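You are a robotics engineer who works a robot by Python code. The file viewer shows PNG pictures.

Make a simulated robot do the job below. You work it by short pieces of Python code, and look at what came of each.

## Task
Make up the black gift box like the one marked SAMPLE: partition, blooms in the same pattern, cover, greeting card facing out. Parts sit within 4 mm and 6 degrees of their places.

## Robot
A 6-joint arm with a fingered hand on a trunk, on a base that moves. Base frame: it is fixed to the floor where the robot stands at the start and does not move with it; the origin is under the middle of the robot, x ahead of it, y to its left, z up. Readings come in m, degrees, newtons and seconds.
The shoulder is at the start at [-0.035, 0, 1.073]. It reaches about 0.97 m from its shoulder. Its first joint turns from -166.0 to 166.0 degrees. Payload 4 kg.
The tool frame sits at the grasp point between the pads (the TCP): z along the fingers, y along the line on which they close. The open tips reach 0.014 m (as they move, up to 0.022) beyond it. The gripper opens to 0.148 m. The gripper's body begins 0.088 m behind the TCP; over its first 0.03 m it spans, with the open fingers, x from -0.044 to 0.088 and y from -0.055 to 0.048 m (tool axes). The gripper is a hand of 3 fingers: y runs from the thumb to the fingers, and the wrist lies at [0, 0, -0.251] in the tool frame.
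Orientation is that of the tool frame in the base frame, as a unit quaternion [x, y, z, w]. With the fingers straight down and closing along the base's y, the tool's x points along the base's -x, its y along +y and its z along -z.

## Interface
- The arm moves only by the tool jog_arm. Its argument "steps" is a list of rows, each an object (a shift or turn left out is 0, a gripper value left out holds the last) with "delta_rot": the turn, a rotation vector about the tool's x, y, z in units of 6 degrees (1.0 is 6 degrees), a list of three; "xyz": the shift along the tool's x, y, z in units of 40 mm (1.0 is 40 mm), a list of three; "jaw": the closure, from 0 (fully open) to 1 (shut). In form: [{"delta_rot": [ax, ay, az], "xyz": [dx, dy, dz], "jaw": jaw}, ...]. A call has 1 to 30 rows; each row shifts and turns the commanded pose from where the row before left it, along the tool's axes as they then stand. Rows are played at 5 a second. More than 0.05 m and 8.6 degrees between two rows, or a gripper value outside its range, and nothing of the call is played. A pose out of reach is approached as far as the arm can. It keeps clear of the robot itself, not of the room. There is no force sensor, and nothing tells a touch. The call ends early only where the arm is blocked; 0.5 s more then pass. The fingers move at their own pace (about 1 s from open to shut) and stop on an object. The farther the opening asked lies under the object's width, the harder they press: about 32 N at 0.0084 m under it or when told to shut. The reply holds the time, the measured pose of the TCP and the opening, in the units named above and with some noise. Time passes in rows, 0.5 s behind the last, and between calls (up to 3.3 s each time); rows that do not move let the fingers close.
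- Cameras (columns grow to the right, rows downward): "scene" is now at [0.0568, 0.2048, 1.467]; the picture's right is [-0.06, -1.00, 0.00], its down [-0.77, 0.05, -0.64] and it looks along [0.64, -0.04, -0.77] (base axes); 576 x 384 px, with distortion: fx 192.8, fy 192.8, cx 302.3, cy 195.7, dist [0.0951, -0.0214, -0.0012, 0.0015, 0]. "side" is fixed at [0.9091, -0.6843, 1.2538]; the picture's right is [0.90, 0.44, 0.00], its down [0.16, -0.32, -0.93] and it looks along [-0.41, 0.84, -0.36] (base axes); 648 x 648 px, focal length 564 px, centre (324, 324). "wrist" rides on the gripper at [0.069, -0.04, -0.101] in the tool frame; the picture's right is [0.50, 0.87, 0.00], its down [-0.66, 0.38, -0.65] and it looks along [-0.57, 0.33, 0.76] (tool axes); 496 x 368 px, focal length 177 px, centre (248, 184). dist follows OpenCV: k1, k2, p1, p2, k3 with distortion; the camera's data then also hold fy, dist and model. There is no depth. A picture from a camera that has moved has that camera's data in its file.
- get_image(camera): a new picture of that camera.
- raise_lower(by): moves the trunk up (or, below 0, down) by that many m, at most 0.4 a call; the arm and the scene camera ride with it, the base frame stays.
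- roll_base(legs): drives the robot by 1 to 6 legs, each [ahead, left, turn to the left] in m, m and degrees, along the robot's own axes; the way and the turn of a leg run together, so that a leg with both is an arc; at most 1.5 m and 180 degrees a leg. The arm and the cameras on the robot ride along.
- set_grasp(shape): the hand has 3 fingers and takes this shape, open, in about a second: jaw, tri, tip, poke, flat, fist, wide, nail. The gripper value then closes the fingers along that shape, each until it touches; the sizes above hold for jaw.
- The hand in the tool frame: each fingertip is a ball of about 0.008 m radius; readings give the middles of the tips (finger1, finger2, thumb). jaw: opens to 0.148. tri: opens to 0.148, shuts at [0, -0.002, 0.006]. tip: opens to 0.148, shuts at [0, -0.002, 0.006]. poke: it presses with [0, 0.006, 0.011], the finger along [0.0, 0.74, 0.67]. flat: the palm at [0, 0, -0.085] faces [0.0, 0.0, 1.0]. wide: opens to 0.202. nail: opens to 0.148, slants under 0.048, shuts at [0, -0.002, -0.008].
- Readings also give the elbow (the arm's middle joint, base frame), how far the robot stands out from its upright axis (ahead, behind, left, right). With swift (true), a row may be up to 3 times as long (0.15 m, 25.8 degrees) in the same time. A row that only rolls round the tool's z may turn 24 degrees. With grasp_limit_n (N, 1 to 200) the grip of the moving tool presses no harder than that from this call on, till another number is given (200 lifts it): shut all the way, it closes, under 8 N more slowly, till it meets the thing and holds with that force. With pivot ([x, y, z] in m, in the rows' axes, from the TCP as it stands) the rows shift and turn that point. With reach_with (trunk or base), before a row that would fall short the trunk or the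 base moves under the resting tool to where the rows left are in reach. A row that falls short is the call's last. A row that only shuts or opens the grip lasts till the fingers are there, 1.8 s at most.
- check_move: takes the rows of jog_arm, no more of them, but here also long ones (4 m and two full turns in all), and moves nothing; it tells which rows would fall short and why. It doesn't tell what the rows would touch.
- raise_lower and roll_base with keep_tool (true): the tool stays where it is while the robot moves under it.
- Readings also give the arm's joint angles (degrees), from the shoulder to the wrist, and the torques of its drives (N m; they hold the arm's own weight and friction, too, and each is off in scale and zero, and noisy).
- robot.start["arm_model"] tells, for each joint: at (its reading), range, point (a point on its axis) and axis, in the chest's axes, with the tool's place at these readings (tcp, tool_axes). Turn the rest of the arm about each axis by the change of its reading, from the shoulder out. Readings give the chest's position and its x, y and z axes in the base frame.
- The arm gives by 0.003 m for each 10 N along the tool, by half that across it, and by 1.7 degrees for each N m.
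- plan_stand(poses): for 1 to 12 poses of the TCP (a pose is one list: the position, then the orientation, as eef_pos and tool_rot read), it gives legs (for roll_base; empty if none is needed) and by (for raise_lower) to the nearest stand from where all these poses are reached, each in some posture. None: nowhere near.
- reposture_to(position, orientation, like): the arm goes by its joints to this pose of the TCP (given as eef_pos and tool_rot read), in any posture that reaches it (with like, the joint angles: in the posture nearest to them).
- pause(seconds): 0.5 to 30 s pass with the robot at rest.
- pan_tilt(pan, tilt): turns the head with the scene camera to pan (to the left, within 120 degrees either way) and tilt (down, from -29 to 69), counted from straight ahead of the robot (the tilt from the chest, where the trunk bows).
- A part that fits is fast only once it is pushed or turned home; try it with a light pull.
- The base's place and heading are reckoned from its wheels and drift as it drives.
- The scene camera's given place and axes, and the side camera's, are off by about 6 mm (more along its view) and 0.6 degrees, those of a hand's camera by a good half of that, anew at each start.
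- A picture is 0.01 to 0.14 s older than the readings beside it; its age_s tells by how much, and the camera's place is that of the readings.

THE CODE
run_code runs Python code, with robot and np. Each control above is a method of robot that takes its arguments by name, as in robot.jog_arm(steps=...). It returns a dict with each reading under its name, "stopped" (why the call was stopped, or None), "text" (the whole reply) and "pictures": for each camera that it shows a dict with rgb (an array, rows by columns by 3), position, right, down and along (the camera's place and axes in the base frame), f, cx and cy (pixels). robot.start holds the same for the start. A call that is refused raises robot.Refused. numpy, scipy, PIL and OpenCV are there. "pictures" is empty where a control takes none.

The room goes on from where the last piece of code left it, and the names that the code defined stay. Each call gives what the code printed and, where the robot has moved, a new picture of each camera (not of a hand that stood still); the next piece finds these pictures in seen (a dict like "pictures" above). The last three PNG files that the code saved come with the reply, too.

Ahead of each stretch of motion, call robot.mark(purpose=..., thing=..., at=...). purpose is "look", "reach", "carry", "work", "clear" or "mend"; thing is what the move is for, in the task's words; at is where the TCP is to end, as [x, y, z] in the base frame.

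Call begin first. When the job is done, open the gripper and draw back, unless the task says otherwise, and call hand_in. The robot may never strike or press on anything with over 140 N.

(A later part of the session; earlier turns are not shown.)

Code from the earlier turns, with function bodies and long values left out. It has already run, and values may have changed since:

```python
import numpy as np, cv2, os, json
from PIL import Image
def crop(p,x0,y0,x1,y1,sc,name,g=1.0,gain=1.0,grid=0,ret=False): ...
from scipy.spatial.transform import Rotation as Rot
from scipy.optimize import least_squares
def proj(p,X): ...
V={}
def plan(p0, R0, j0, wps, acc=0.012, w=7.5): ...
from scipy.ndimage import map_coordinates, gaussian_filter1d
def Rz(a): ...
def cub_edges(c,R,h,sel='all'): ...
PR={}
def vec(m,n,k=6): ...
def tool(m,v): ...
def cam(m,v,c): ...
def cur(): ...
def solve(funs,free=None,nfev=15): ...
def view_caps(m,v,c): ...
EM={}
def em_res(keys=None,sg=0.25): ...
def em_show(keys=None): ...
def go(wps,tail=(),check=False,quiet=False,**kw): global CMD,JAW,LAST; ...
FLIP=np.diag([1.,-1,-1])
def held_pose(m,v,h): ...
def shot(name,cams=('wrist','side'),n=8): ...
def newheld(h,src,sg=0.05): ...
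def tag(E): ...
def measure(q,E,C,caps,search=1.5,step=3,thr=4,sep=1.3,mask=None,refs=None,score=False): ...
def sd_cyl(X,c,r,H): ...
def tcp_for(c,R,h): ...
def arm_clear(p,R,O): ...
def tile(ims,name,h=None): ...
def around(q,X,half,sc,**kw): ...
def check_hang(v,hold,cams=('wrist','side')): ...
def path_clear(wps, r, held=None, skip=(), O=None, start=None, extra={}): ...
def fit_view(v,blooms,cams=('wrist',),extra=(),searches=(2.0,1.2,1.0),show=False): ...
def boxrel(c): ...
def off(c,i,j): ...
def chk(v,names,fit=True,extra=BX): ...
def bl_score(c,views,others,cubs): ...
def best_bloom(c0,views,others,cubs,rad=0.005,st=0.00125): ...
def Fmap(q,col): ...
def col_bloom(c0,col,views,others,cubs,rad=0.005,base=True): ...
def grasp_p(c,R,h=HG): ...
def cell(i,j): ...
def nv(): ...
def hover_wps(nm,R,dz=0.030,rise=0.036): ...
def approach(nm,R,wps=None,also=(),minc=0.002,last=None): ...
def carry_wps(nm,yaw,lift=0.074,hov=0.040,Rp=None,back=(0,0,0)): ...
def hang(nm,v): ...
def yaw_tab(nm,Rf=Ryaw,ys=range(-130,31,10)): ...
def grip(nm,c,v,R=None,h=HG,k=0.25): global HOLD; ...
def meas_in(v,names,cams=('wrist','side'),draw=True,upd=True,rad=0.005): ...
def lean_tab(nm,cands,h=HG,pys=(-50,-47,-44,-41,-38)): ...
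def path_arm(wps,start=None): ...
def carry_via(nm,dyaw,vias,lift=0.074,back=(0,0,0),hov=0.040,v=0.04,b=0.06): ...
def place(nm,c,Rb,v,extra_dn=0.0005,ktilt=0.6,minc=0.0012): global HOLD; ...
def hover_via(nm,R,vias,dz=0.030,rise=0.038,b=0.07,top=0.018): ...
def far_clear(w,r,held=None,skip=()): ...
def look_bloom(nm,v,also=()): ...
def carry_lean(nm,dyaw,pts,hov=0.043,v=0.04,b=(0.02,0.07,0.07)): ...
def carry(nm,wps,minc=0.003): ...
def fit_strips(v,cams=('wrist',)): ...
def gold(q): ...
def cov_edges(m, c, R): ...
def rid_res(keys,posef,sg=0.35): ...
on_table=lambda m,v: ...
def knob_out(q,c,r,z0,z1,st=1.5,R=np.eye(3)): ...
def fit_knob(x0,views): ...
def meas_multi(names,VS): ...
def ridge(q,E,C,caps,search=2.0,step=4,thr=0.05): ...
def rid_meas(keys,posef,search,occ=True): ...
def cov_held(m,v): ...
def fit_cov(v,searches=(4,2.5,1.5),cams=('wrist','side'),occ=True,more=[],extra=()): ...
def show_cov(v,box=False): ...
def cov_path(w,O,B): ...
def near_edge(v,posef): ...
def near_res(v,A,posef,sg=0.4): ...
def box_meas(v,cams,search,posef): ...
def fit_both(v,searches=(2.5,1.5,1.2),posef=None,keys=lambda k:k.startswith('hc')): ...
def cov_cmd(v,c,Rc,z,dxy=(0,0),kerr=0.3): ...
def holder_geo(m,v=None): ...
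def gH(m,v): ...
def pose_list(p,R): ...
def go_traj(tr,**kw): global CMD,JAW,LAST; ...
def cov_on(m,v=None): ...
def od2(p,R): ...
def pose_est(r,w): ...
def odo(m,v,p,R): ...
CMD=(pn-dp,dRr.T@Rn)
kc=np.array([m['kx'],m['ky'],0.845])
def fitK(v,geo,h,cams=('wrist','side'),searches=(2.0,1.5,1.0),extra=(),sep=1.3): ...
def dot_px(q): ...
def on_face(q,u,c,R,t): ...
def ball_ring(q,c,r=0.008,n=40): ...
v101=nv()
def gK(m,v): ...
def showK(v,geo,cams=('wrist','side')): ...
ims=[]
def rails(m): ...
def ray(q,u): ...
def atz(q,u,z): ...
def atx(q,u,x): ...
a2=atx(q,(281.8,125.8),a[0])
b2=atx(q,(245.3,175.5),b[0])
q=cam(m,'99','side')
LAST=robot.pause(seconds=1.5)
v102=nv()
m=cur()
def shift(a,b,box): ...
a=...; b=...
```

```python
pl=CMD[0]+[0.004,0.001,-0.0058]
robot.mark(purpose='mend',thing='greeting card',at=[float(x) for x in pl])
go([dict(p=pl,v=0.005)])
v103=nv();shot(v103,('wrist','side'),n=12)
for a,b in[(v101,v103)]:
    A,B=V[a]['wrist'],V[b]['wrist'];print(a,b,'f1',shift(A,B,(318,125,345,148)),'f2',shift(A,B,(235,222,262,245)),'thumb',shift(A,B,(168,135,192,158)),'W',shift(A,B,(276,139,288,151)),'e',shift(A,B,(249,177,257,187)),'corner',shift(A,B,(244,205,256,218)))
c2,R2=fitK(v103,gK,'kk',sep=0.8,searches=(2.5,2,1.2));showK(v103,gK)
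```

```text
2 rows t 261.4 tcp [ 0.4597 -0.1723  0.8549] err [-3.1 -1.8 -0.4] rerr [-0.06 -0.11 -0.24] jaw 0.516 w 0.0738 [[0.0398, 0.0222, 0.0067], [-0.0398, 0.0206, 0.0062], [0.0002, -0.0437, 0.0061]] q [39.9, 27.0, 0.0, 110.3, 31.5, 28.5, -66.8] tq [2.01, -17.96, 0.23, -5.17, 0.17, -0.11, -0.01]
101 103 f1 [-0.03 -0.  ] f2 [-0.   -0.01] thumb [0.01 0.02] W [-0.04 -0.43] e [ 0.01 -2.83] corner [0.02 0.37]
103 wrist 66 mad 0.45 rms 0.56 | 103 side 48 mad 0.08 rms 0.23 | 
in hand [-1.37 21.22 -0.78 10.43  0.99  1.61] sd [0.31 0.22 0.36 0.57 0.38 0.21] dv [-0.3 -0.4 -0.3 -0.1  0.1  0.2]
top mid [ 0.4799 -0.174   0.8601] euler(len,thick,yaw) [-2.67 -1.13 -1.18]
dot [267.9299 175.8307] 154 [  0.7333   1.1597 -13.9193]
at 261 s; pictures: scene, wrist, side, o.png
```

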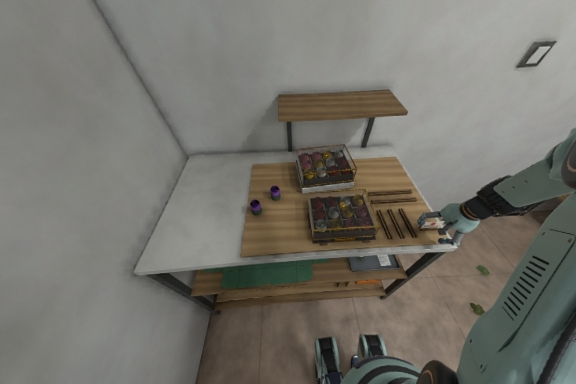

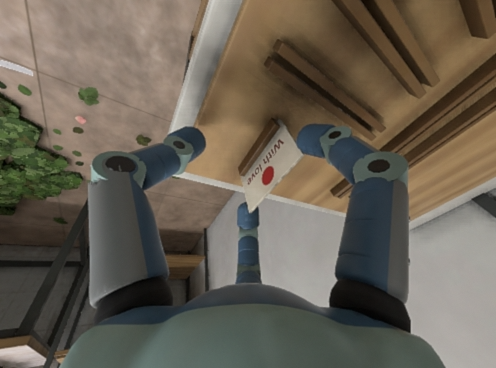

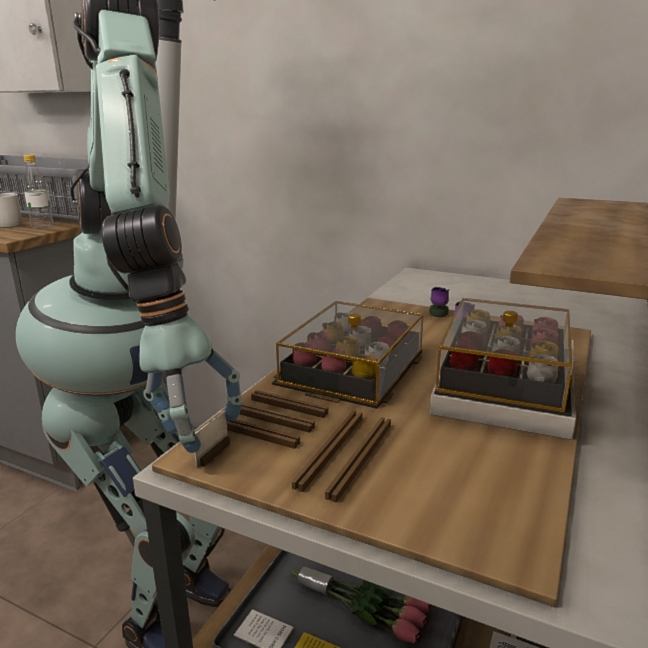

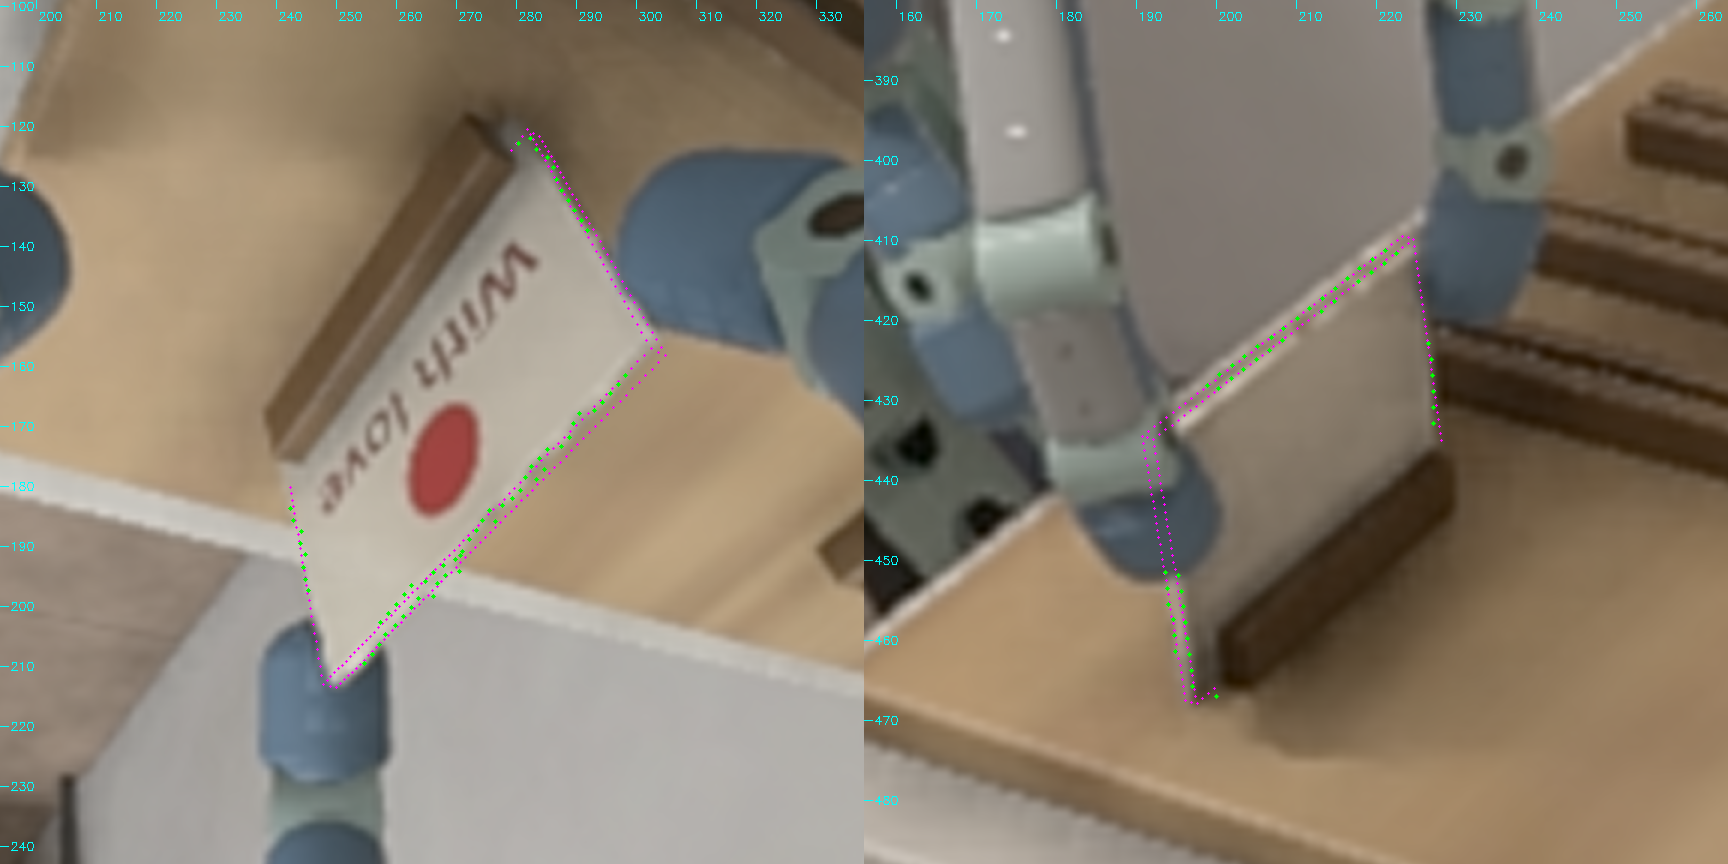

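```python
m=cur();ims=[]
for v in['98','99',v103]:
    q=cam(m,v,'wrist');x0,y0=(236,102) if v=='98' else (234,112)
    ims.append(crop(q,x0,y0,x0+82,y0+106,8,'',g=0.8,grid=10,ret=True))
Image.fromarray(np.hstack(ims)).save('o.png')
```

```text
at 261 s; pictures: o.png
```

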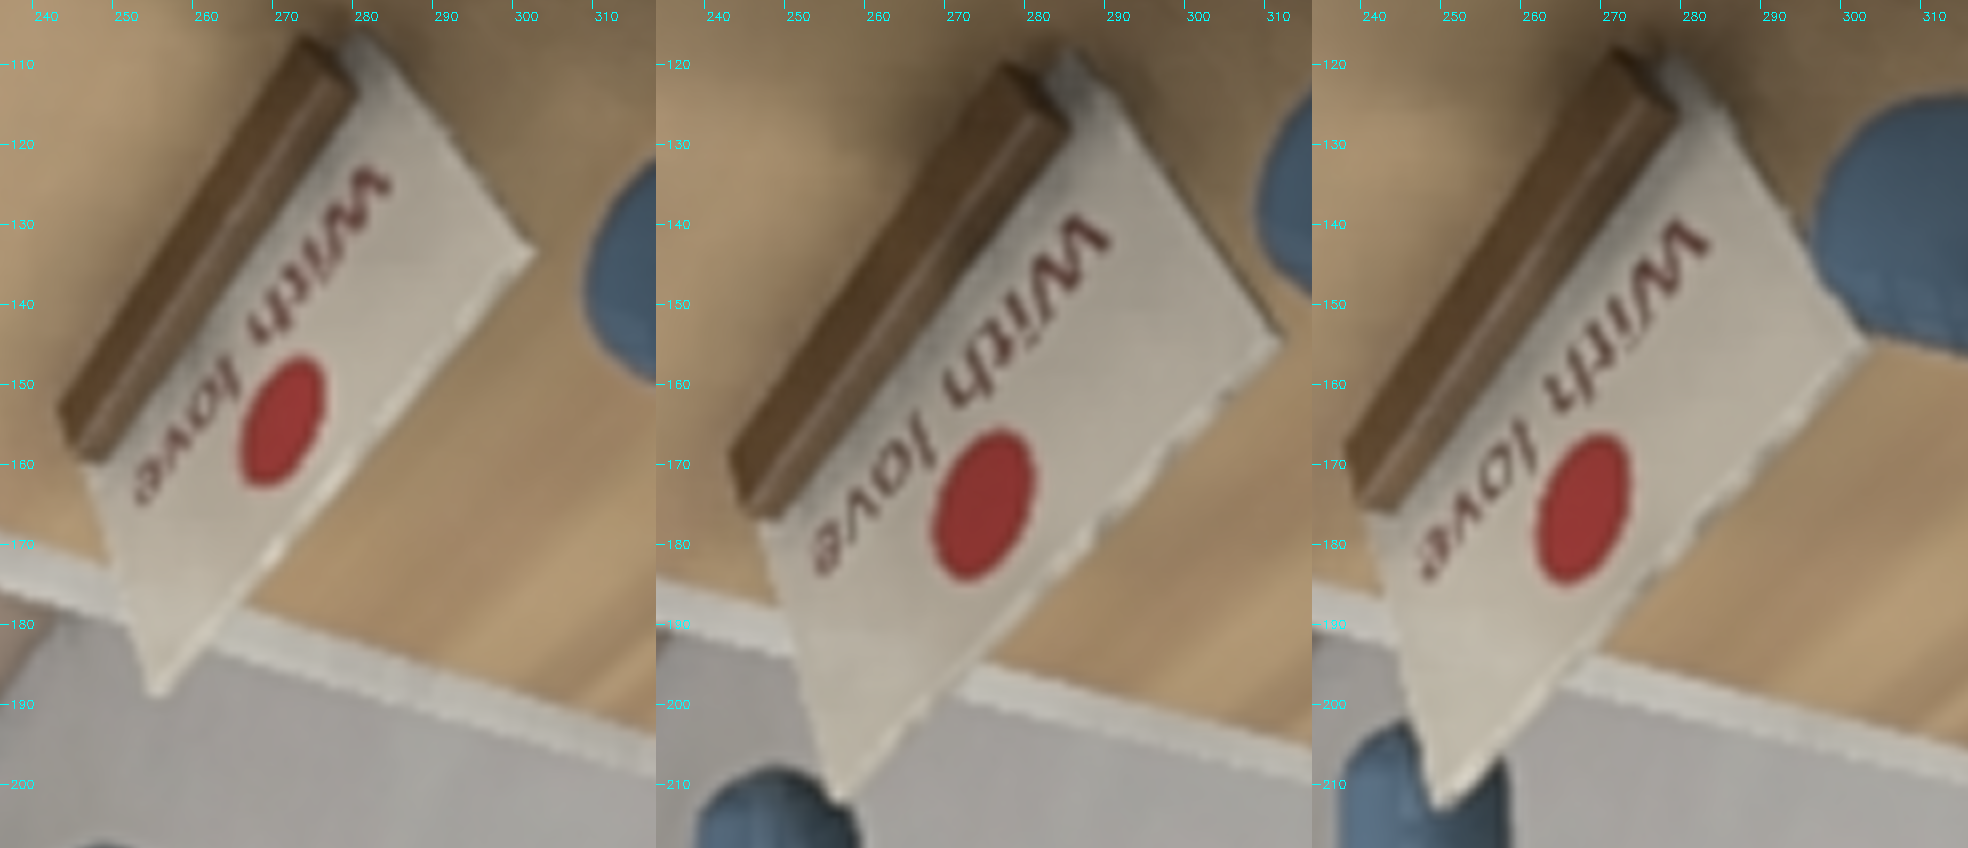

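```python
def dot_contour(q,n=36):
    u,ar=dot_px(q);im=q['rgb'].astype(float);g=im[...,1]+im[...,2];out=[]
    for a in np.linspace(0,2*np.pi,n,endpoint=False):
        d=np.array([np.cos(a),np.sin(a)]);s=np.arange(0,14,0.05);P=u+s[:,None]*d-0.5;pr=map_coordinates(g,[P[:,1],P[:,0]],order=3)
        gr=gaussian_filter1d(pr,8,order=1);lo=np.median(pr[:30]);k0=np.argmax(pr>lo+60);hi=np.max(pr[k0:k0+45]);k=np.argmax(pr>(lo+hi)/2)
        out.append(u+s[k]*d)
    return np.array(out)
def card_parts(m,c,R):
    h=np.array([m['kl']/2,m['kt']/2,m['kh']/2]);cc=c-R[:,2]*m['kh']/2;return (cc,R,h),cub_edges(cc,R,h)
def sil_idx(q,cub):
    cc,R,h=cub;o=R.T@(q['position']-cc);idx=[];i=0
    for ax in range(3):
        oo=[j for j in range(3) if j!=ax]
        for s1 in(-1,1):
            for s2 in(-1,1):
                if (s1*o[oo[0]]>h[oo[0]])!=(s2*o[oo[1]]>h[oo[1]]): idx.append(i)
                i+=1
    return idx
KM={}
def k_meas(v,cn,posef,occ=(),search=1.5,thr=2.5,dot=True):
    m=cur();q=cam(m,v,cn);cub,E=card_parts(m,*posef(m,v));caps=view_caps(m,v,cn)
    if cn=='wrist':
        idx=sil_idx(q,cub);A=measure(q,[E[i] for i in idx],list(occ),caps,search=search,step=2,thr=thr,sep=0.8);A[:,0]=np.array(idx)[A[:,0].astype(int)]
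    else:
        A=measure(q,E,[cub]+list(occ),caps,search=search,step=2,thr=thr,sep=0.8,refs=[e.ref for e in tag(E)])
    KM[(v,cn)]=(posef,A,dot_contour(q) if cn=='wrist' and dot else None)
def k_one(m,v,cn):
    posef,A,D=KM[(v,cn)];q=cam(m,v,cn);c,R=posef(m,v);E=np.array(card_parts(m,c,R)[1]);i=A[:,0].astype(int);X=E[i,0]+A[:,1:2]*(E[i,1]-E[i,0])
    e=((proj(q,X)-A[:,2:4])*A[:,4:6]).sum(1);ed=np.zeros(0)
    if D is not None:
        dv=q['along']+np.outer((D[:,0]-q['cx'])/q['f'],q['right'])+np.outer((D[:,1]-q['cy'])/q['f'],q['down']);o=q['position'];n=R[:,1]
        c0=c+R@[m['Dx'],m['kt']/2,-m['Dz']];Xp=o+dv*(((c0-o)@n)/(dv@n))[:,None];w=Xp-c0;rr=np.linalg.norm(w,axis=1);Xc=c0+w/rr[:,None]*m['Dr']
        U=proj(q,Xc);tg=np.roll(U,1,0)-np.roll(U,-1,0);tg/=np.linalg.norm(tg,axis=1)[:,None];ed=(U-D)[:,0]*tg[:,1]-(U-D)[:,1]*tg[:,0]+m['Db']*1e3
    return e,ed
def k_res(K,sg=0.25):
    def f(m):
        r=[]
        for v,cn in K:
            e,ed=k_one(m,v,cn);A=KM[(v,cn)][1];i=A[:,0].astype(int);cnt=np.bincount(i)[i] if len(i) else 1
            r+=[e*np.maximum(A[:,6],0.5)/sg/np.sqrt(np.maximum(cnt/5,1)),ed/0.15]
        return np.concatenate(r)
    return f
def k_show(K):
    m=cur()
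    for v,cn in K:
        e,ed=k_one(m,v,cn);i=KM[(v,cn)][1][:,0].astype(int);print(v,cn,{int(j):(int((i==j).sum()),round(float(np.median(e[i==j])),2)) for j in np.unique(i)},'dot rms %.2f'%np.sqrt((ed**2).mean()) if len(ed) else '')
for k,val,sg in(('Dx',0,0.0003),('Dz',0.0145,0.003),('Dr',0.007,0.003),('Db',0,0.0001)): PR[k]=[val,val,sg]
for i,val in enumerate([0.4812,-0.1727,0.8595,0,0,0.005]): PR['K0_%d'%i]=[val,val,0.004 if i<3 else 0.02]
def k_static(m,v=None): d=vec(m,'K0_');return d[:3],Rot.from_rotvec(d[3:]).as_matrix()@Rz(np.pi/2)
for k,val in dict(RLx=0.4810,RLy=-0.1715,RLg=0.0055,RLw=0.004,RLh=0.0115,RLl=0.058,RLa=0.005).items(): PR[k][0]=PR[k][1]=val
def gR(m,v): return {'box':rails(m)}
K=[(v,cn) for v in('98','99') for cn in('wrist','side')]
for v in('98','99'):
    for i in range(6): PR['v%s_%d'%(v,i)][0]=0;PR['v%s_%d'%(v,i)][2]=0.0015 if i<3 else 0.003
for s_ in(3,2,1.5,1.2):
    m=cur()
    for v,cn in K:
        k_meas(v,cn,k_static,rails(m)[0],search=s_ if cn=='wrist' else min(s_,1.5))
        C,E=rails(m);EM[(v,cn)]=(gR,measure(cam(m,v,cn),E,C+[card_parts(m,*k_static(m))[0]],view_caps(m,v,cn),search=min(s_,2),step=2,thr=2))
    sd=solve([k_res(K),em_res(K),lambda m:np.array([(m['K0_2']-m['kh']-m['zb'])/0.0003,m['K0_3']/0.002])],free=lambda k:k.startswith(('K0_','v98_','v99_','RL')) or k in('kl','kh','kt','Dx','Dz','Dr','Db'),nfev=10)
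k_show(K);em_show(K);m=cur();print({k:(round(m[k]*1e3,2),round(sd[k]*1e3,2)) for k in sd})
ims=[]
for v,cn in K[:1]+K[2:]:
    cub,E=card_parts(m,*k_static(m));C,E2=rails(m)
    ims.append(around(cam(m,v,cn),kc+[0,0,-0.003],*((54,6) if cn=='wrist' else(36,9)),E=E+E2,C=[cub]+C,pts=np.vstack([KM[(v,cn)][1][:,2:4],EM[(v,cn)][1][:,2:4]])))
Image.fromarray(np.hstack(ims)).save('o.png')
```

```text
98 wrist {1: (34, -0.03), 2: (1, 0.02), 9: (14, 0.07), 10: (15, -0.01)} dot rms 0.09
98 side {1: (18, -0.05), 3: (18, 0.06), 8: (15, 0.1), 9: (15, 0.15), 10: (12, 0.01)} 
99 wrist {1: (35, -0.05), 2: (1, 0.21), 9: (15, -0.01), 10: (20, -0.08)} dot rms 0.09
99 side {1: (17, -0.04), 3: (15, 0.03), 8: (8, 0.06), 9: (8, 0.17), 10: (12, -0.05)} 
98 wrist 89 mad 0.09 rms 0.13 | 98 side 42 mad 0.12 rms 0.37 | 99 wrist 96 mad 0.08 rms 0.13 | 99 side 44 mad 0.08 rms 0.42 | 
{'kl': (np.float64(67.11), np.float64(0.37)), 'kh': (np.float64(49.25), np.float64(0.34)), 'kt': (np.float64(2.66), np.float64(0.2)), 'v98_0': (np.float64(1.13), np.float64(0.42)), 'v98_1': (np.float64(-0.66), np.float64(0.33)), 'v98_2': (np.float64(0.28), np.float64(0.53)), 'v98_3': (np.float64(0.23), np.float64(2.44)), 'v98_4': (np.float64(0.26), np.float64(2.5)), 'v98_5': (np.float64(0.57), np.float64(2.48)), 'v99_0': (np.float64(1.23), np.float64(0.38)), 'v99_1': (np.float64(-2.48), np.float64(0.3)), 'v99_2': (np.float64(0.51), np.float64(0.42)), 'v99_3': (np.float64(-0.52), np.float64(2.37)), 'v99_4': (np.float64(-0.29), np.float64(2.53)), 'v99_5': (np.float64(0.51), np.float64(2.45)), 'RLx': (np.float64(481.8), np.float64(0.17)), 'RLy': (np.float64(-172.31), np.float64(0.22)), 'RLg': (np.float64(2.54), np.float64(0.34)), 'RLw': (np.float64(5.89), np.float64(0.12)), 'RLh': (np.float64(10.36), np.float64(0.18)), 'RLl':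 (np.float64(59.36), np.float64(0.24)), 'RLa': (np.float64(10.13), np.float64(3.42)), 'Dx': (np.float64(0.61), np.float64(0.1)), 'Dz': (np.float64(12.17), np.float64(0.25)), 'Dr': (np.float64(8.0), np.float64(0.09)), 'Db': (np.float64(0.13), np.float64(0.08)), 'K0_0': (np.float64(481.68), np.float64(0.22)), 'K0_1': (np.float64(-172.53), np.float64(0.24)), 'K0_2': (np.float64(859.43), np.float64(0.22)), 'K0_3': (np.float64(-0.27), np.float64(1.78)), 'K0_4': (np.float64(-8.81), np.float64(4.4)), 'K0_5': (np.float64(-5.59), np.float64(3.91))}
at 261 s; pictures: o.png
```

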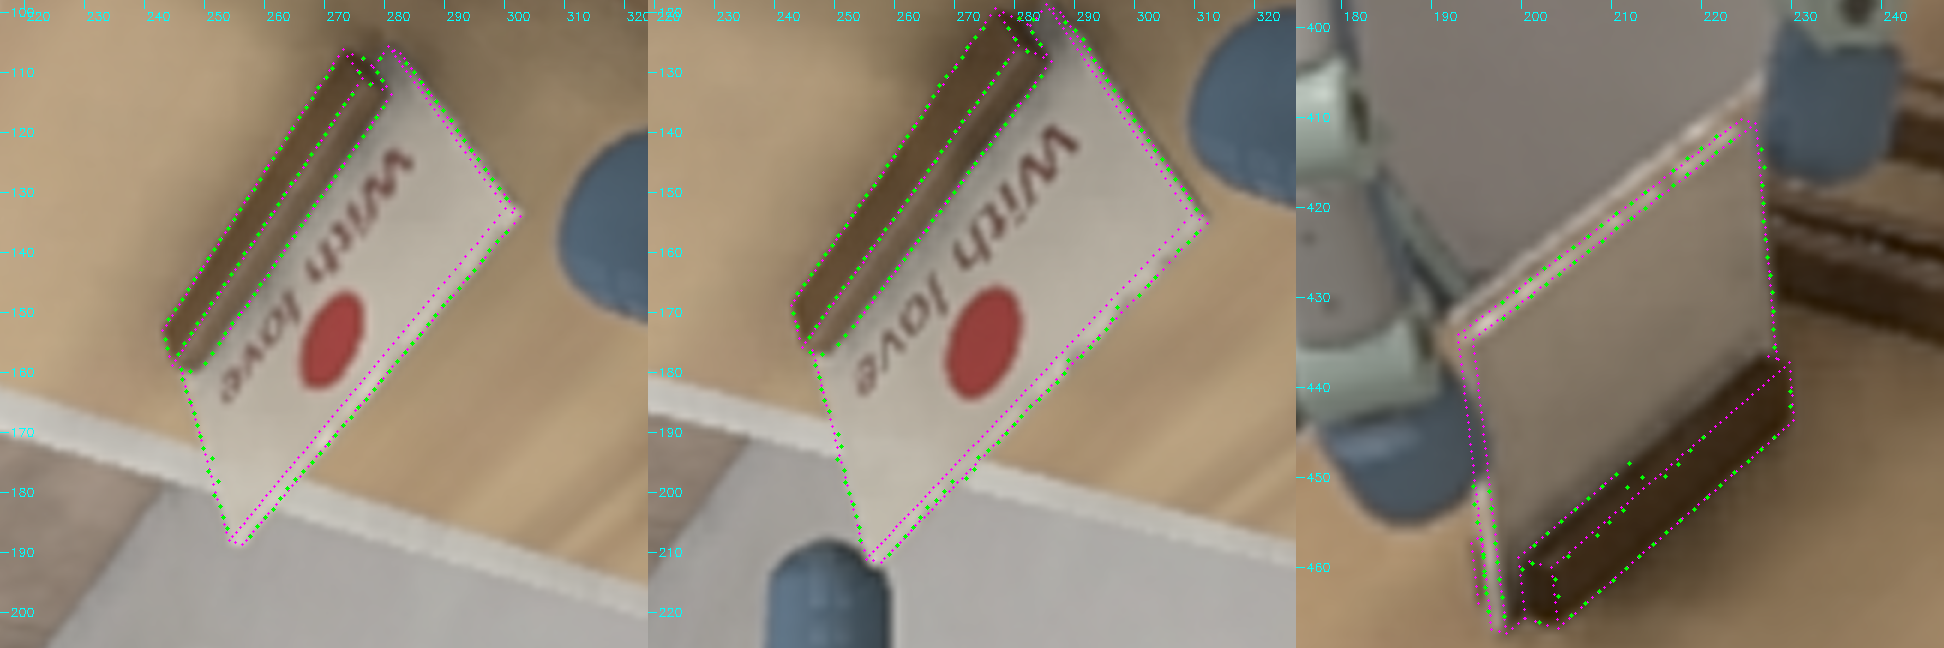

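```python
def k_held(m,v): return held_pose(m,v,'kk')
def inhand(v,c,R):
    p,Rt=tool(cur(),v);return np.r_[Rt.T@(c-p),Rot.from_matrix(Rt.T@R@FLIP.T).as_rotvec()]
def k_report(v):
    m=cur();d=vec(m,'kk');c,R=k_held(m,v);ft=np.array(V[v]['r']['fingertips']);Rh=Rot.from_rotvec(d[3:]).as_matrix()@FLIP
    loc=[Rh.T@(t-d[:3]) for t in ft[:2]]
    print(v,'in hand',np.round(d*[1e3,1e3,1e3,57.3,57.3,57.3],2),'dv',np.round(vec(m,'v%s_'%v)[:3]*1e3,1),'top',np.round(c,4),'eul',np.round(Rot.from_matrix(Rz(np.pi/2).T@R).as_euler('xyz',degrees=True),2),'tips in card',np.round(np.array(loc)*1e3,1).tolist())
def fit_rack(v,init=None,searches=(3,2,1.5,1.2),side=True):
    if init is not None: newheld('kk',init,0.02)
    for i in range(6): PR['v%s_%d'%(v,i)][2]=0.0015 if i<3 else 0.003
    K=[(v,'wrist')]+([(v,'side')] if side else [])
    for s_ in searches:
        m=cur()
        for v_,cn in K: k_meas(v,cn,k_held,rails(m)[0],search=s_ if cn=='wrist' else min(s_,1.2))
        C,E=rails(m);EM[(v,'wrist')]=(gR,measure(cam(m,v,'wrist'),E,C+[card_parts(m,*k_held(m,v))[0]],view_caps(m,v,'wrist'),search=min(s_,2.5),step=2,thr=2))
        sd=solve([k_res(K if s_<2 else K[:1]),em_res(K[:1])],free=lambda k:k.startswith(('kk','v%s_'%v)),nfev=10)
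    k_show(K);em_show(K[:1]);k_report(v);print('   sd',np.round([sd['kk%d'%i]*(1000 if i<3 else 57.3) for i in range(6)],2));return vec(cur(),'kk')
def k_img(v,cn,extra=None,half=None,sc=None,X=None):
    m=cur();c,R=k_held(m,v);cub,E=card_parts(m,c,R);C,E2=extra or ([],[])
    pts=[KM[(v,cn)][1][:,2:4]] if (v,cn) in KM else []
    if (v,cn) in EM: pts.append(EM[(v,cn)][1][:,2:4])
    return around(cam(m,v,cn),c-R[:,2]*0.018 if X is None else X,half or(54 if cn=='wrist' else 36),sc or(6 if cn=='wrist' else 9),E=E+E2,C=[cub]+C,pts=np.vstack(pts) if pts else None)
KH={}
m=cur();newheld('kk',inhand('99',*k_static(m)),0.02);k_report('99');KH['99']=vec(cur(),'kk');ims=[]
for v in['100b',v101,v103]:
    for i in range(6): PR['v%s_%d'%(v,i)][0]=PR['v99_%d'%i][0]
    KH[v]=fit_rack(v,KH['99']+[-0.002,-0.005,-0.001,-0.09,0,0] if v=='100b' else vec(cur(),'kk'))
    ims.append(np.vstack([k_img(v,'wrist',rails(cur())),k_img(v,'side')]))
Image.fromarray(np.hstack(ims)).save('o.png')
```

```text
99 in hand [ 2.36 25.89  1.16 12.63  0.01  0.61] dv [ 1.2 -2.5  0.5] top [ 0.4817 -0.1725  0.8594] eul [-0.5   0.01 -0.32] tips in card [[45.6, -1.4, -4.5], [-49.3, -2.9, -4.3]]
100b wrist {1: (32, 0.02), 9: (11, -0.2), 10: (7, -0.02)} dot rms 0.10
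100b side {0: (1, -0.42), 1: (13, -0.14), 3: (14, 0.26), 8: (9, 0.05), 9: (8, 0.27), 10: (7, -0.1)} 
100b wrist 84 mad 0.08 rms 0.16 | 
100b in hand [-0.17 21.21 -0.1   6.64 -0.61  0.5 ] dv [ 1.4 -2.6  0.3] top [ 0.4771 -0.1753  0.8596] eul [-6.51  0.65 -0.36] tips in card [[40.2, -1.8, -5.8], [-39.8, -2.8, -6.6]]
   sd [0.23 0.19 0.33 0.24 0.28 0.19]
101 wrist {1: (30, -0.06), 2: (1, 0.38), 9: (11, -0.0), 10: (8, -0.07)} dot rms 0.10
101 side {0: (1, -0.01), 1: (14, -0.09), 3: (14, 0.29), 8: (8, 0.03), 9: (7, 0.11), 10: (8, -0.12)} 
101 wrist 93 mad 0.06 rms 0.14 | 
101 in hand [-0.28 20.21  0.28  7.51 -0.56  0.84] dv [ 1.6 -1.3  0.4] top [ 0.4776 -0.1754  0.8651] eul [-5.61  0.6  -0.69] tips in card [[40.2, -2.2, -5.7], [-39.4, -1.8, -6.2]]
   sd [0.23 0.18 0.32 0.23 0.27 0.18]
103 wrist {1: (33, -0.08), 9: (11, 0.03), 10: (10, -0.08)} dot rms 0.08
103 side {0: (1, -0.39), 1: (14, -0.07), 3: (12, 0.03), 8: (8, 0.17), 9: (8, 0.38), 10: (7, -0.08)} 
103 wrist 102 mad 0.10 rms 0.17 | 
103 in hand [-0.02 20.53 -0.11 11.95 -0.8   0.59] dv [ 2.1 -2.  -0.2] top [ 0.4817 -0.1742  0.8595] eul [-1.19  0.79 -0.47] tips in card [[39.9, -2.6, -5.8], [-39.7, -1.8, -6.7]]
   sd [0.2  0.17 0.29 0.25 0.27 0.19]
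at 261 s; pictures: o.png
```

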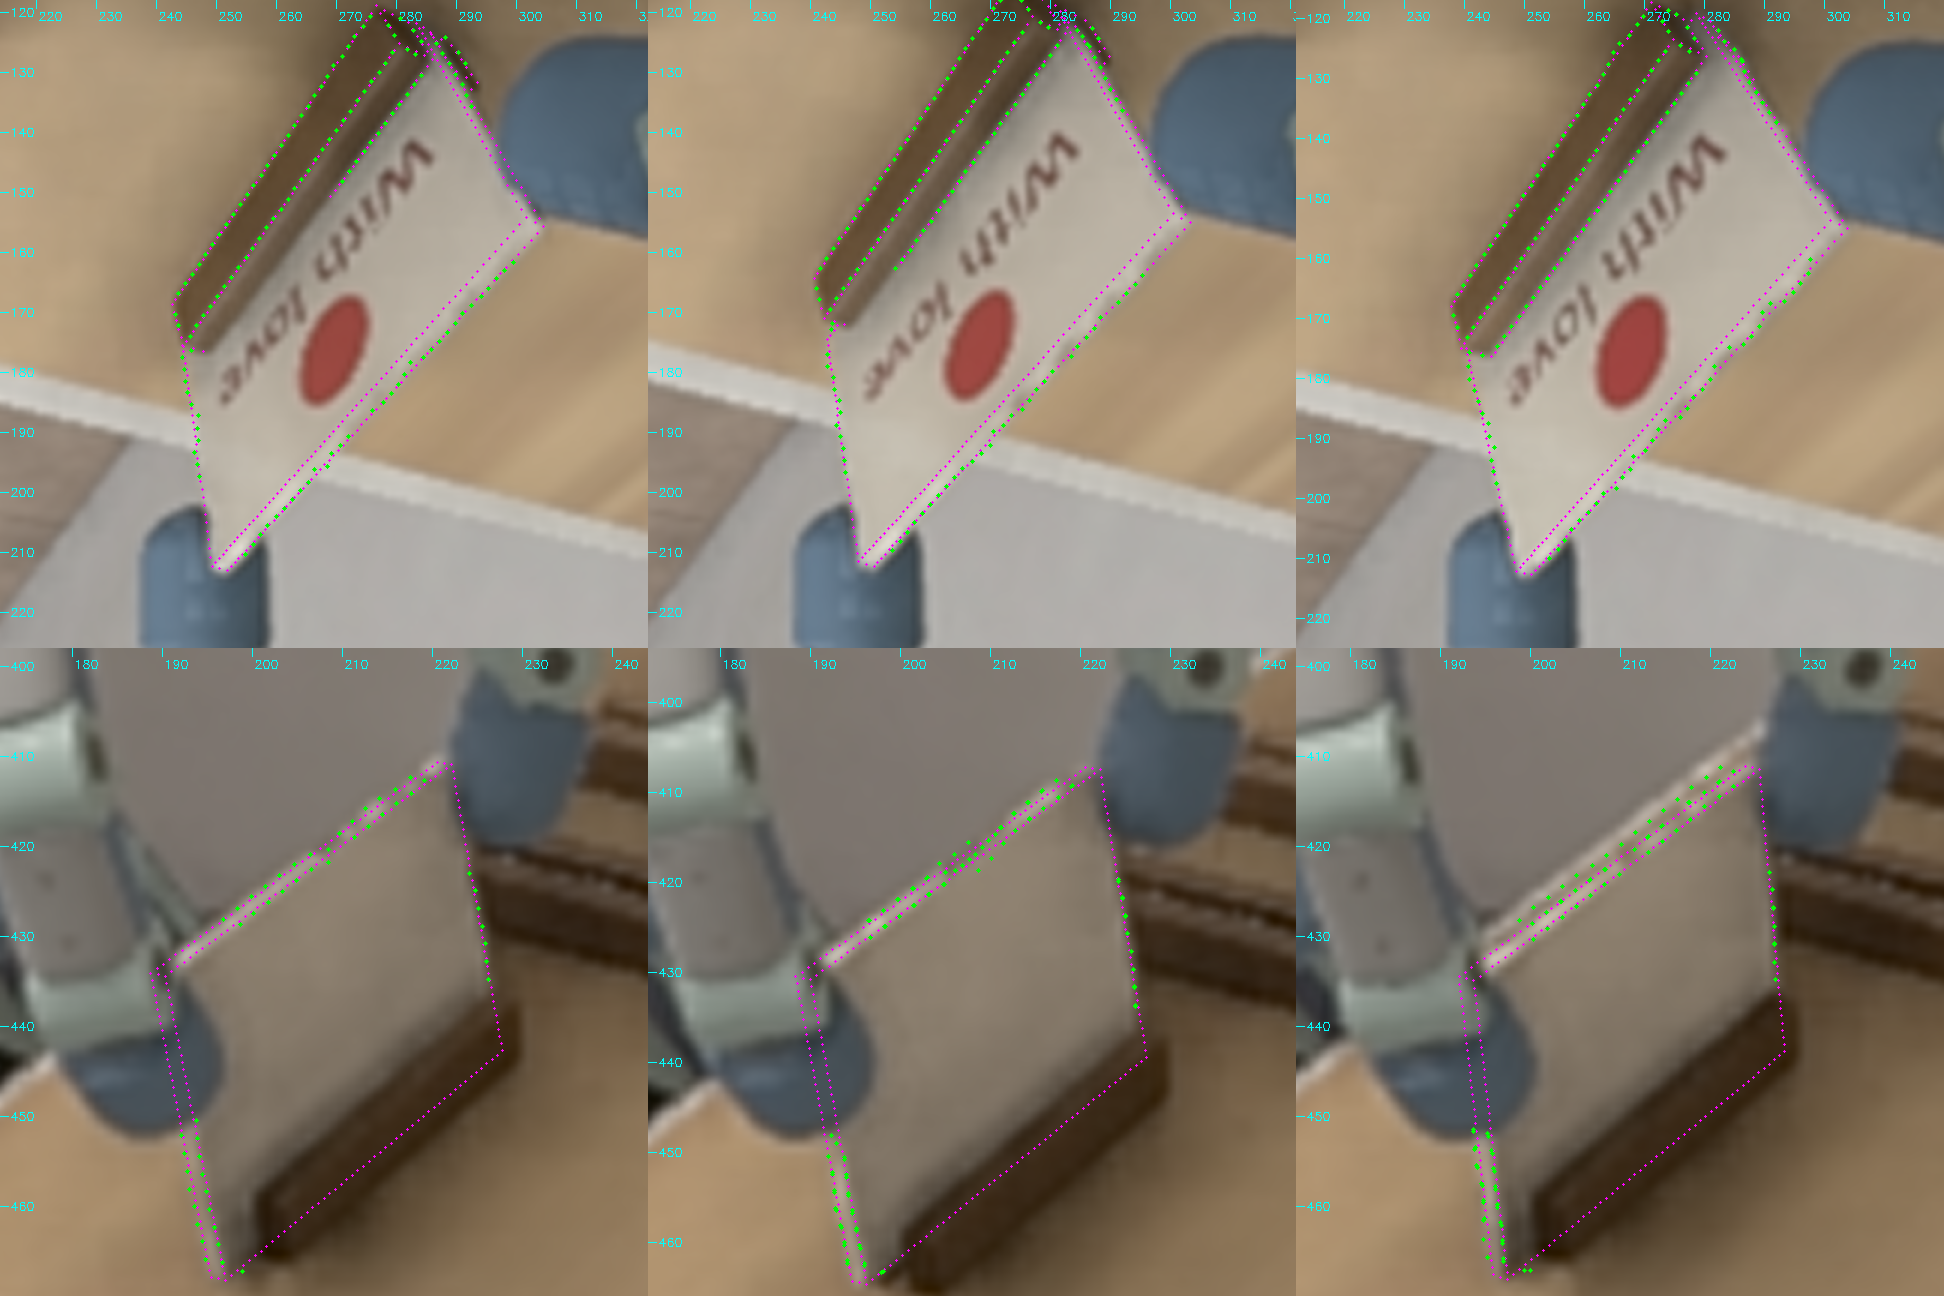

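```python
m=cur();p,R=tool(m,v103);c,Rc=k_held(m,v103)
tipdes=np.array([0.4820,c[1],0.8594])+[-0.0030,0,-0.0065]
mv=tipdes-(p+R@np.array([0,0.0252,0.006]));print(mv)
pg=CMD[0]+mv+[-0.0010,0,0]    # the arm lags by about 1 mm when it turns back
robot.mark(purpose='mend',thing='greeting card',at=[float(x) for x in pg])
tr=[(CMD[0],CMD[1],0.37)]+plan(CMD[0],CMD[1],0.37,[dict(p=pg,v=0.006)])
```

```text
[-0.0086 -0.     -0.0017]
at 261 s; pictures: none, as the robot has not moved
```

```python
go_traj(tr)
v104=nv();shot(v104,('wrist','side'),n=12)
for i in range(6): PR['v%s_%d'%(v104,i)][0]=PR['v%s_%d'%(v103,i)][0]*0.7
KH[v104]=fit_rack(v104,inhand(v104,np.array([0.4820,c[1],0.8594]),Rz(np.pi/2)),searches=(3.5,3,2,1.5,1.2))
Image.fromarray(np.hstack([k_img(v104,'wrist',rails(cur())),k_img(v104,'side')])).save('o.png')
m=cur();d=vec(m,'kk');Rh=Rot.from_rotvec(d[3:]).as_matrix()@FLIP
print('tips at first touch, card frame',[np.round(Rh.T@(np.array([s*0.0437,0.0252,0.006])-d[:3])*1e3,1) for s in(1,-1)])
```

```text
4 rows t 263.2 tcp [ 0.4514 -0.1717  0.8546] err [-1.8 -1.2  1. ] rerr [-0.14 -0.2  -0.26] [[0.0471, 0.0266, 0.0059], [-0.0472, 0.0264, 0.006], [0.0005, -0.0533, 0.0056]] [40.6, 26.4, 0.0, 111.8, 32.8, 27.9, -68.8] None
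104 wrist {1: (36, -0.09), 9: (18, 0.06), 10: (20, -0.1)} dot rms 0.10
104 side {0: (1, -0.25), 1: (18, -0.0), 3: (17, 0.06), 8: (14, 0.07), 9: (7, 0.32), 10: (11, -0.03)} 
104 wrist 89 mad 0.07 rms 0.12 | 
104 in hand [-1.21 29.41  2.54 12.82  0.05  0.8 ] dv [ 1.  -1.6  0.6] top [ 0.4816 -0.1743  0.8594] eul [-0.41  0.   -0.48] tips in card [[48.3, 2.7, -4.0], [-46.0, 1.5, -3.9]]
   sd [0.17 0.17 0.27 0.26 0.25 0.19]
tips at first touch, card frame [array([44.9,  3.9, -4.4]), array([-42.5,   2.8,  -4.2])]
at 263 s; pictures: scene, wrist, side, o.png
```

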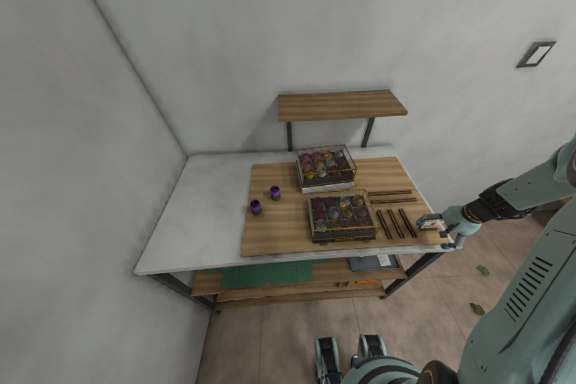

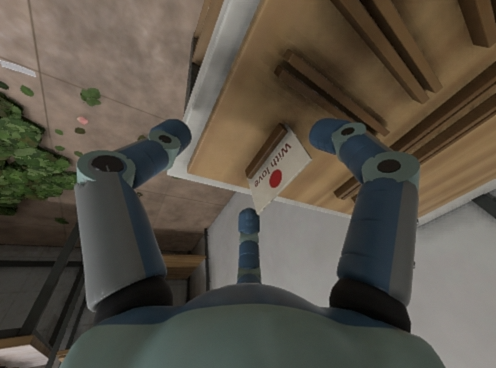

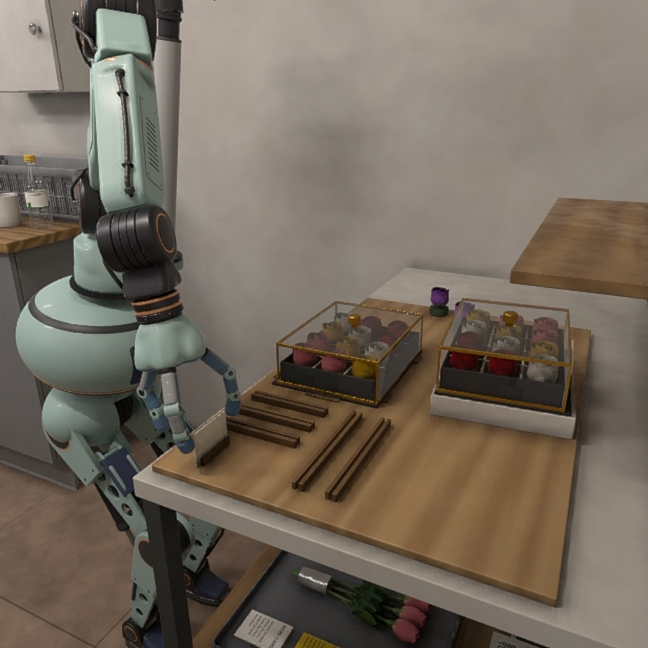

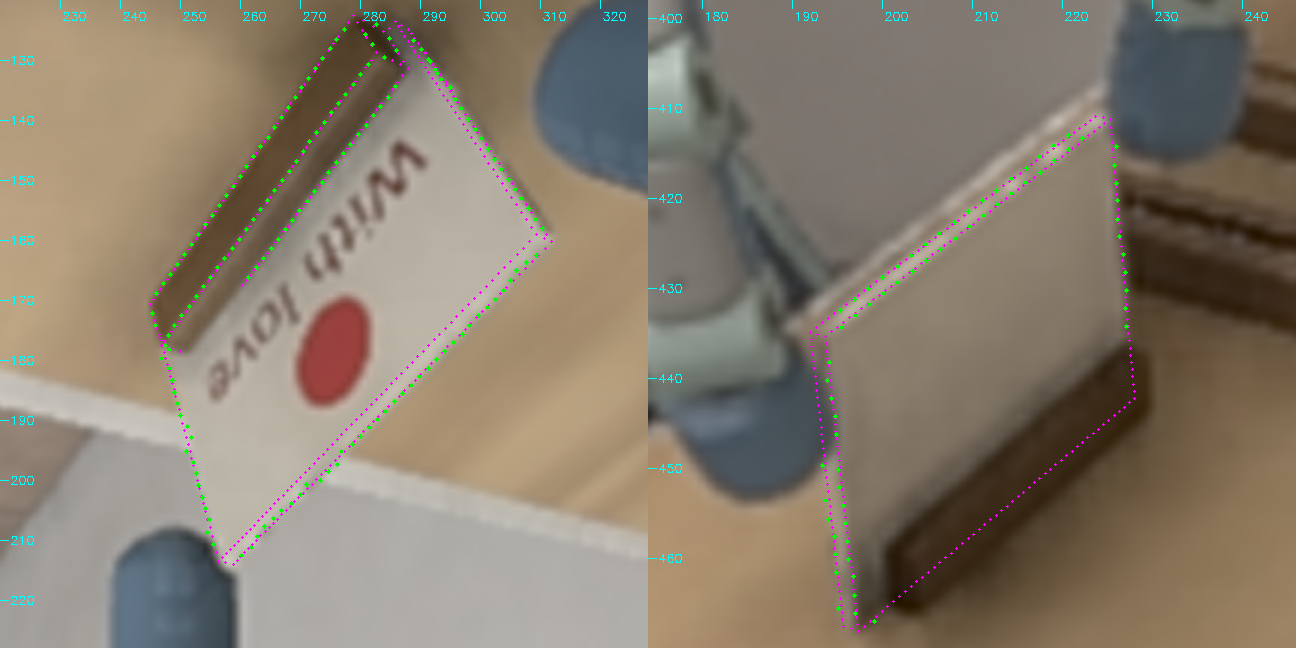

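```python
pg=CMD[0]+[0,-0.0008,-0.002]
robot.mark(purpose='reach',thing='greeting card',at=[float(x) for x in pg])
go([dict(p=pg,v=0.004)],tail=[0.37,0.516],grasp_limit_n=3)
v105=nv();shot(v105,('wrist','side'),n=12)
for i in range(6): PR['v%s_%d'%(v105,i)][0]=PR['v%s_%d'%(v104,i)][0]
def k_init(v,init):
    # coarse start from the red dot and a search over shift and tilt
    newheld('kk',init,0.02);q=cam(cur(),v,'wrist');KM[(v,'wrist')]=(k_held,np.zeros((0,7)),dot_contour(q))
    for i,sg in enumerate((0.001,0.004,0.001,0.08,0.005,0.005)): PR['kk%d'%i][2]=sg
    u0=dot_px(q)[0]
    def f(m):
        c,R=k_held(m,v);return (proj(q,c+R@[m['Dx'],m['kt']/2,-m['Dz']])[0]-u0)/1.0
    solve([f],free=lambda k:k.startswith('kk'));solve([k_res([(v,'wrist')])],free=lambda k:k.startswith('kk'));return vec(cur(),'kk')
i0=k_init(v105,KH[v104]*[0,1,1,1,1,1]+[0,-0.002,-0.002,-0.04,0,0]);print(i0)
KH[v105]=fit_rack(v105,i0,searches=(3,2,1.5,1.2))
Image.fromarray(np.hstack([k_img(v105,'wrist',rails(cur())),k_img(v105,'side')])).save('o.png')
```

```text
3 rows t 264.8 tcp [ 0.4506 -0.173   0.8517] err [-2.5 -1.6  0.1] rerr [-0.11 -0.13 -0.23] jaw 0.516 w 0.0711 [[0.0371, 0.022, 0.0057], [-0.0377, 0.0223, 0.0062], [0.0, -0.0436, 0.0059]] q [40.7, 26.8, 0.0, 111.7, 32.9, 27.8, -69.1] tq [1.66, -17.42, -0.38, -5.04, 0.17, -0.07, -0.01]
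[0.0001 0.0325 0.0005 0.2697 0.0015 0.0099]
105 wrist {1: (29, -0.25), 9: (10, 0.16), 10: (4, 0.02)} dot rms 0.08
105 side {0: (1, -0.21), 1: (18, -0.12), 3: (17, 0.12), 8: (11, 0.18), 9: (6, 0.15), 10: (11, -0.03)} 
105 wrist 98 mad 0.08 rms 0.14 | 
105 in hand [ 0.18 32.47  0.42 15.71  0.32  0.06] dv [ 1.8 -1.6  0.7] top [ 0.4841 -0.1743  0.8594] eul [ 2.55 -0.18  0.18] tips in card [[36.9, 8.7, -8.1], [-37.9, 8.2, -8.1]]
   sd [0.2  0.2  0.3  0.28 0.26 0.2 ]
at 265 s; pictures: scene, wrist, side, o.png
```

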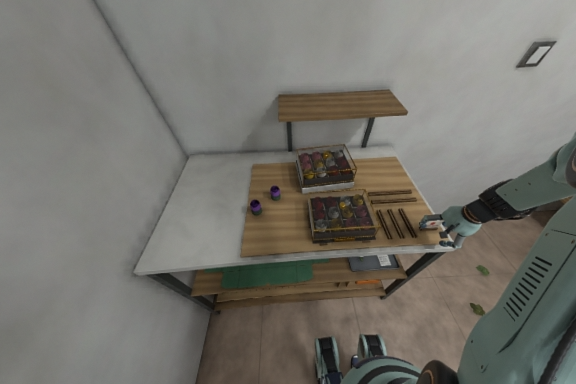

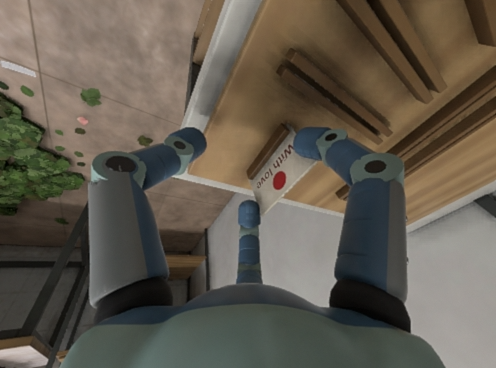

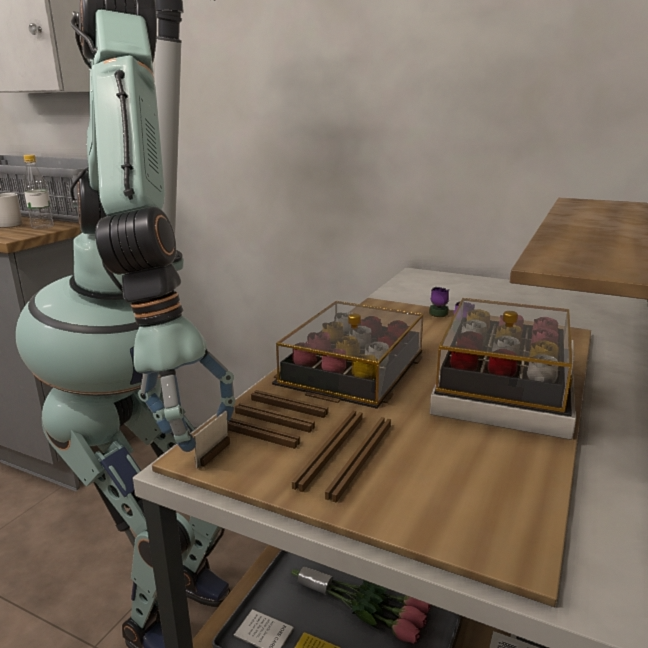

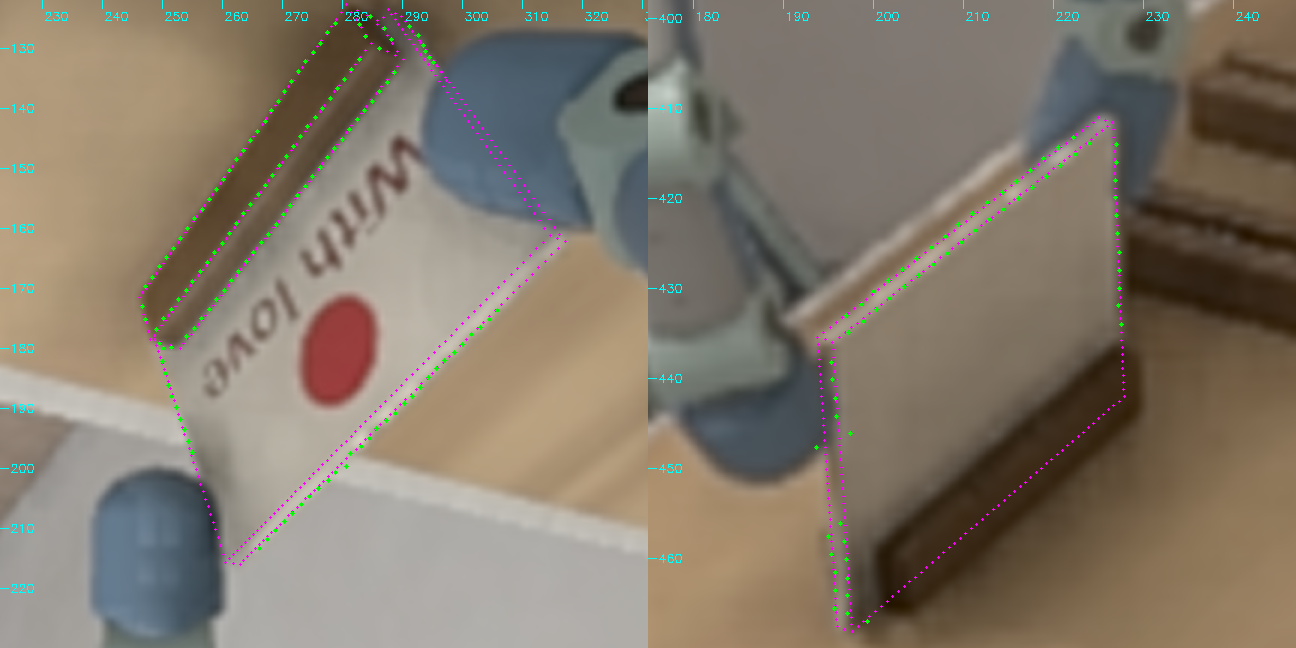

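```python
pg=CMD[0]+[0.0029,0,0]
robot.mark(purpose='mend',thing='greeting card',at=[float(x) for x in pg])
go_traj([(CMD[0],CMD[1],0.39),(pg,CMD[1],0.39)])
def look_rack(prev,init=None):
    v=nv();shot(v,('wrist','side'),n=12)
    p1,_=tool(cur(),prev);dd=p1+V[v]['cmd'][0]-V[prev]['cmd'][0]-V[v]['pose'][0]
    for i in range(6): PR['v%s_%d'%(v,i)][0]=dd[i] if i<3 else PR['v%s_%d'%(prev,i)][0]
    KH[v]=fit_rack(v,k_init(v,KH[prev] if init is None else init),searches=(3,2,1.5,1.2))
    Image.fromarray(np.hstack([k_img(v,'wrist',rails(cur())),k_img(v,'side')])).save('o.png')
    d=KH[v];Rh=Rot.from_rotvec(d[3:]).as_matrix()@FLIP
    print('tips at r=49.6, card frame',[np.round(Rh.T@(np.array([s*0.043,0.0248,0.006])-d[:3])*1e3,1) for s in(1,-1)]);return v
v106=look_rack(v105,KH[v104]*[0,1,1,1,1,1]+[0,-0.002,-0.002,0,0,0])
```

```text
2 rows t 266.1 tcp [ 0.4529 -0.1735  0.8509] err [-3.2 -2.2 -0.6] rerr [-0.1  -0.1  -0.21] [[0.0461, 0.0263, 0.0067], [-0.0459, 0.0273, 0.0051], [-0.0005, -0.0525, 0.0065]] [40.5, 27.0, 0.0, 111.3, 32.7, 27.9, -68.7] None
106 wrist {1: (37, -0.02), 9: (18, -0.03), 10: (12, -0.02)} dot rms 0.08
106 side {0: (1, -0.44), 1: (18, -0.14), 3: (17, 0.13), 8: (11, 0.11), 9: (8, 0.01), 10: (11, 0.06)} 
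106 wrist 102 mad 0.08 rms 0.12 | 
106 in hand [ 0.28 30.8  -0.61 15.86 -0.06  0.69] dv [ 1.4 -1.3  0.9] top [ 0.4842 -0.1744  0.8594] eul [ 2.67  0.08 -0.34] tips in card [[45.8, 2.9, -8.3], [-46.2, 1.2, -6.4]]
   sd [0.18 0.17 0.26 0.27 0.24 0.19]
tips at r=49.6, card frame [array([42.7,  4.5, -8. ]), array([-43.3,   3.4,  -8. ])]
at 266 s; pictures: scene, wrist, side, o.png
```

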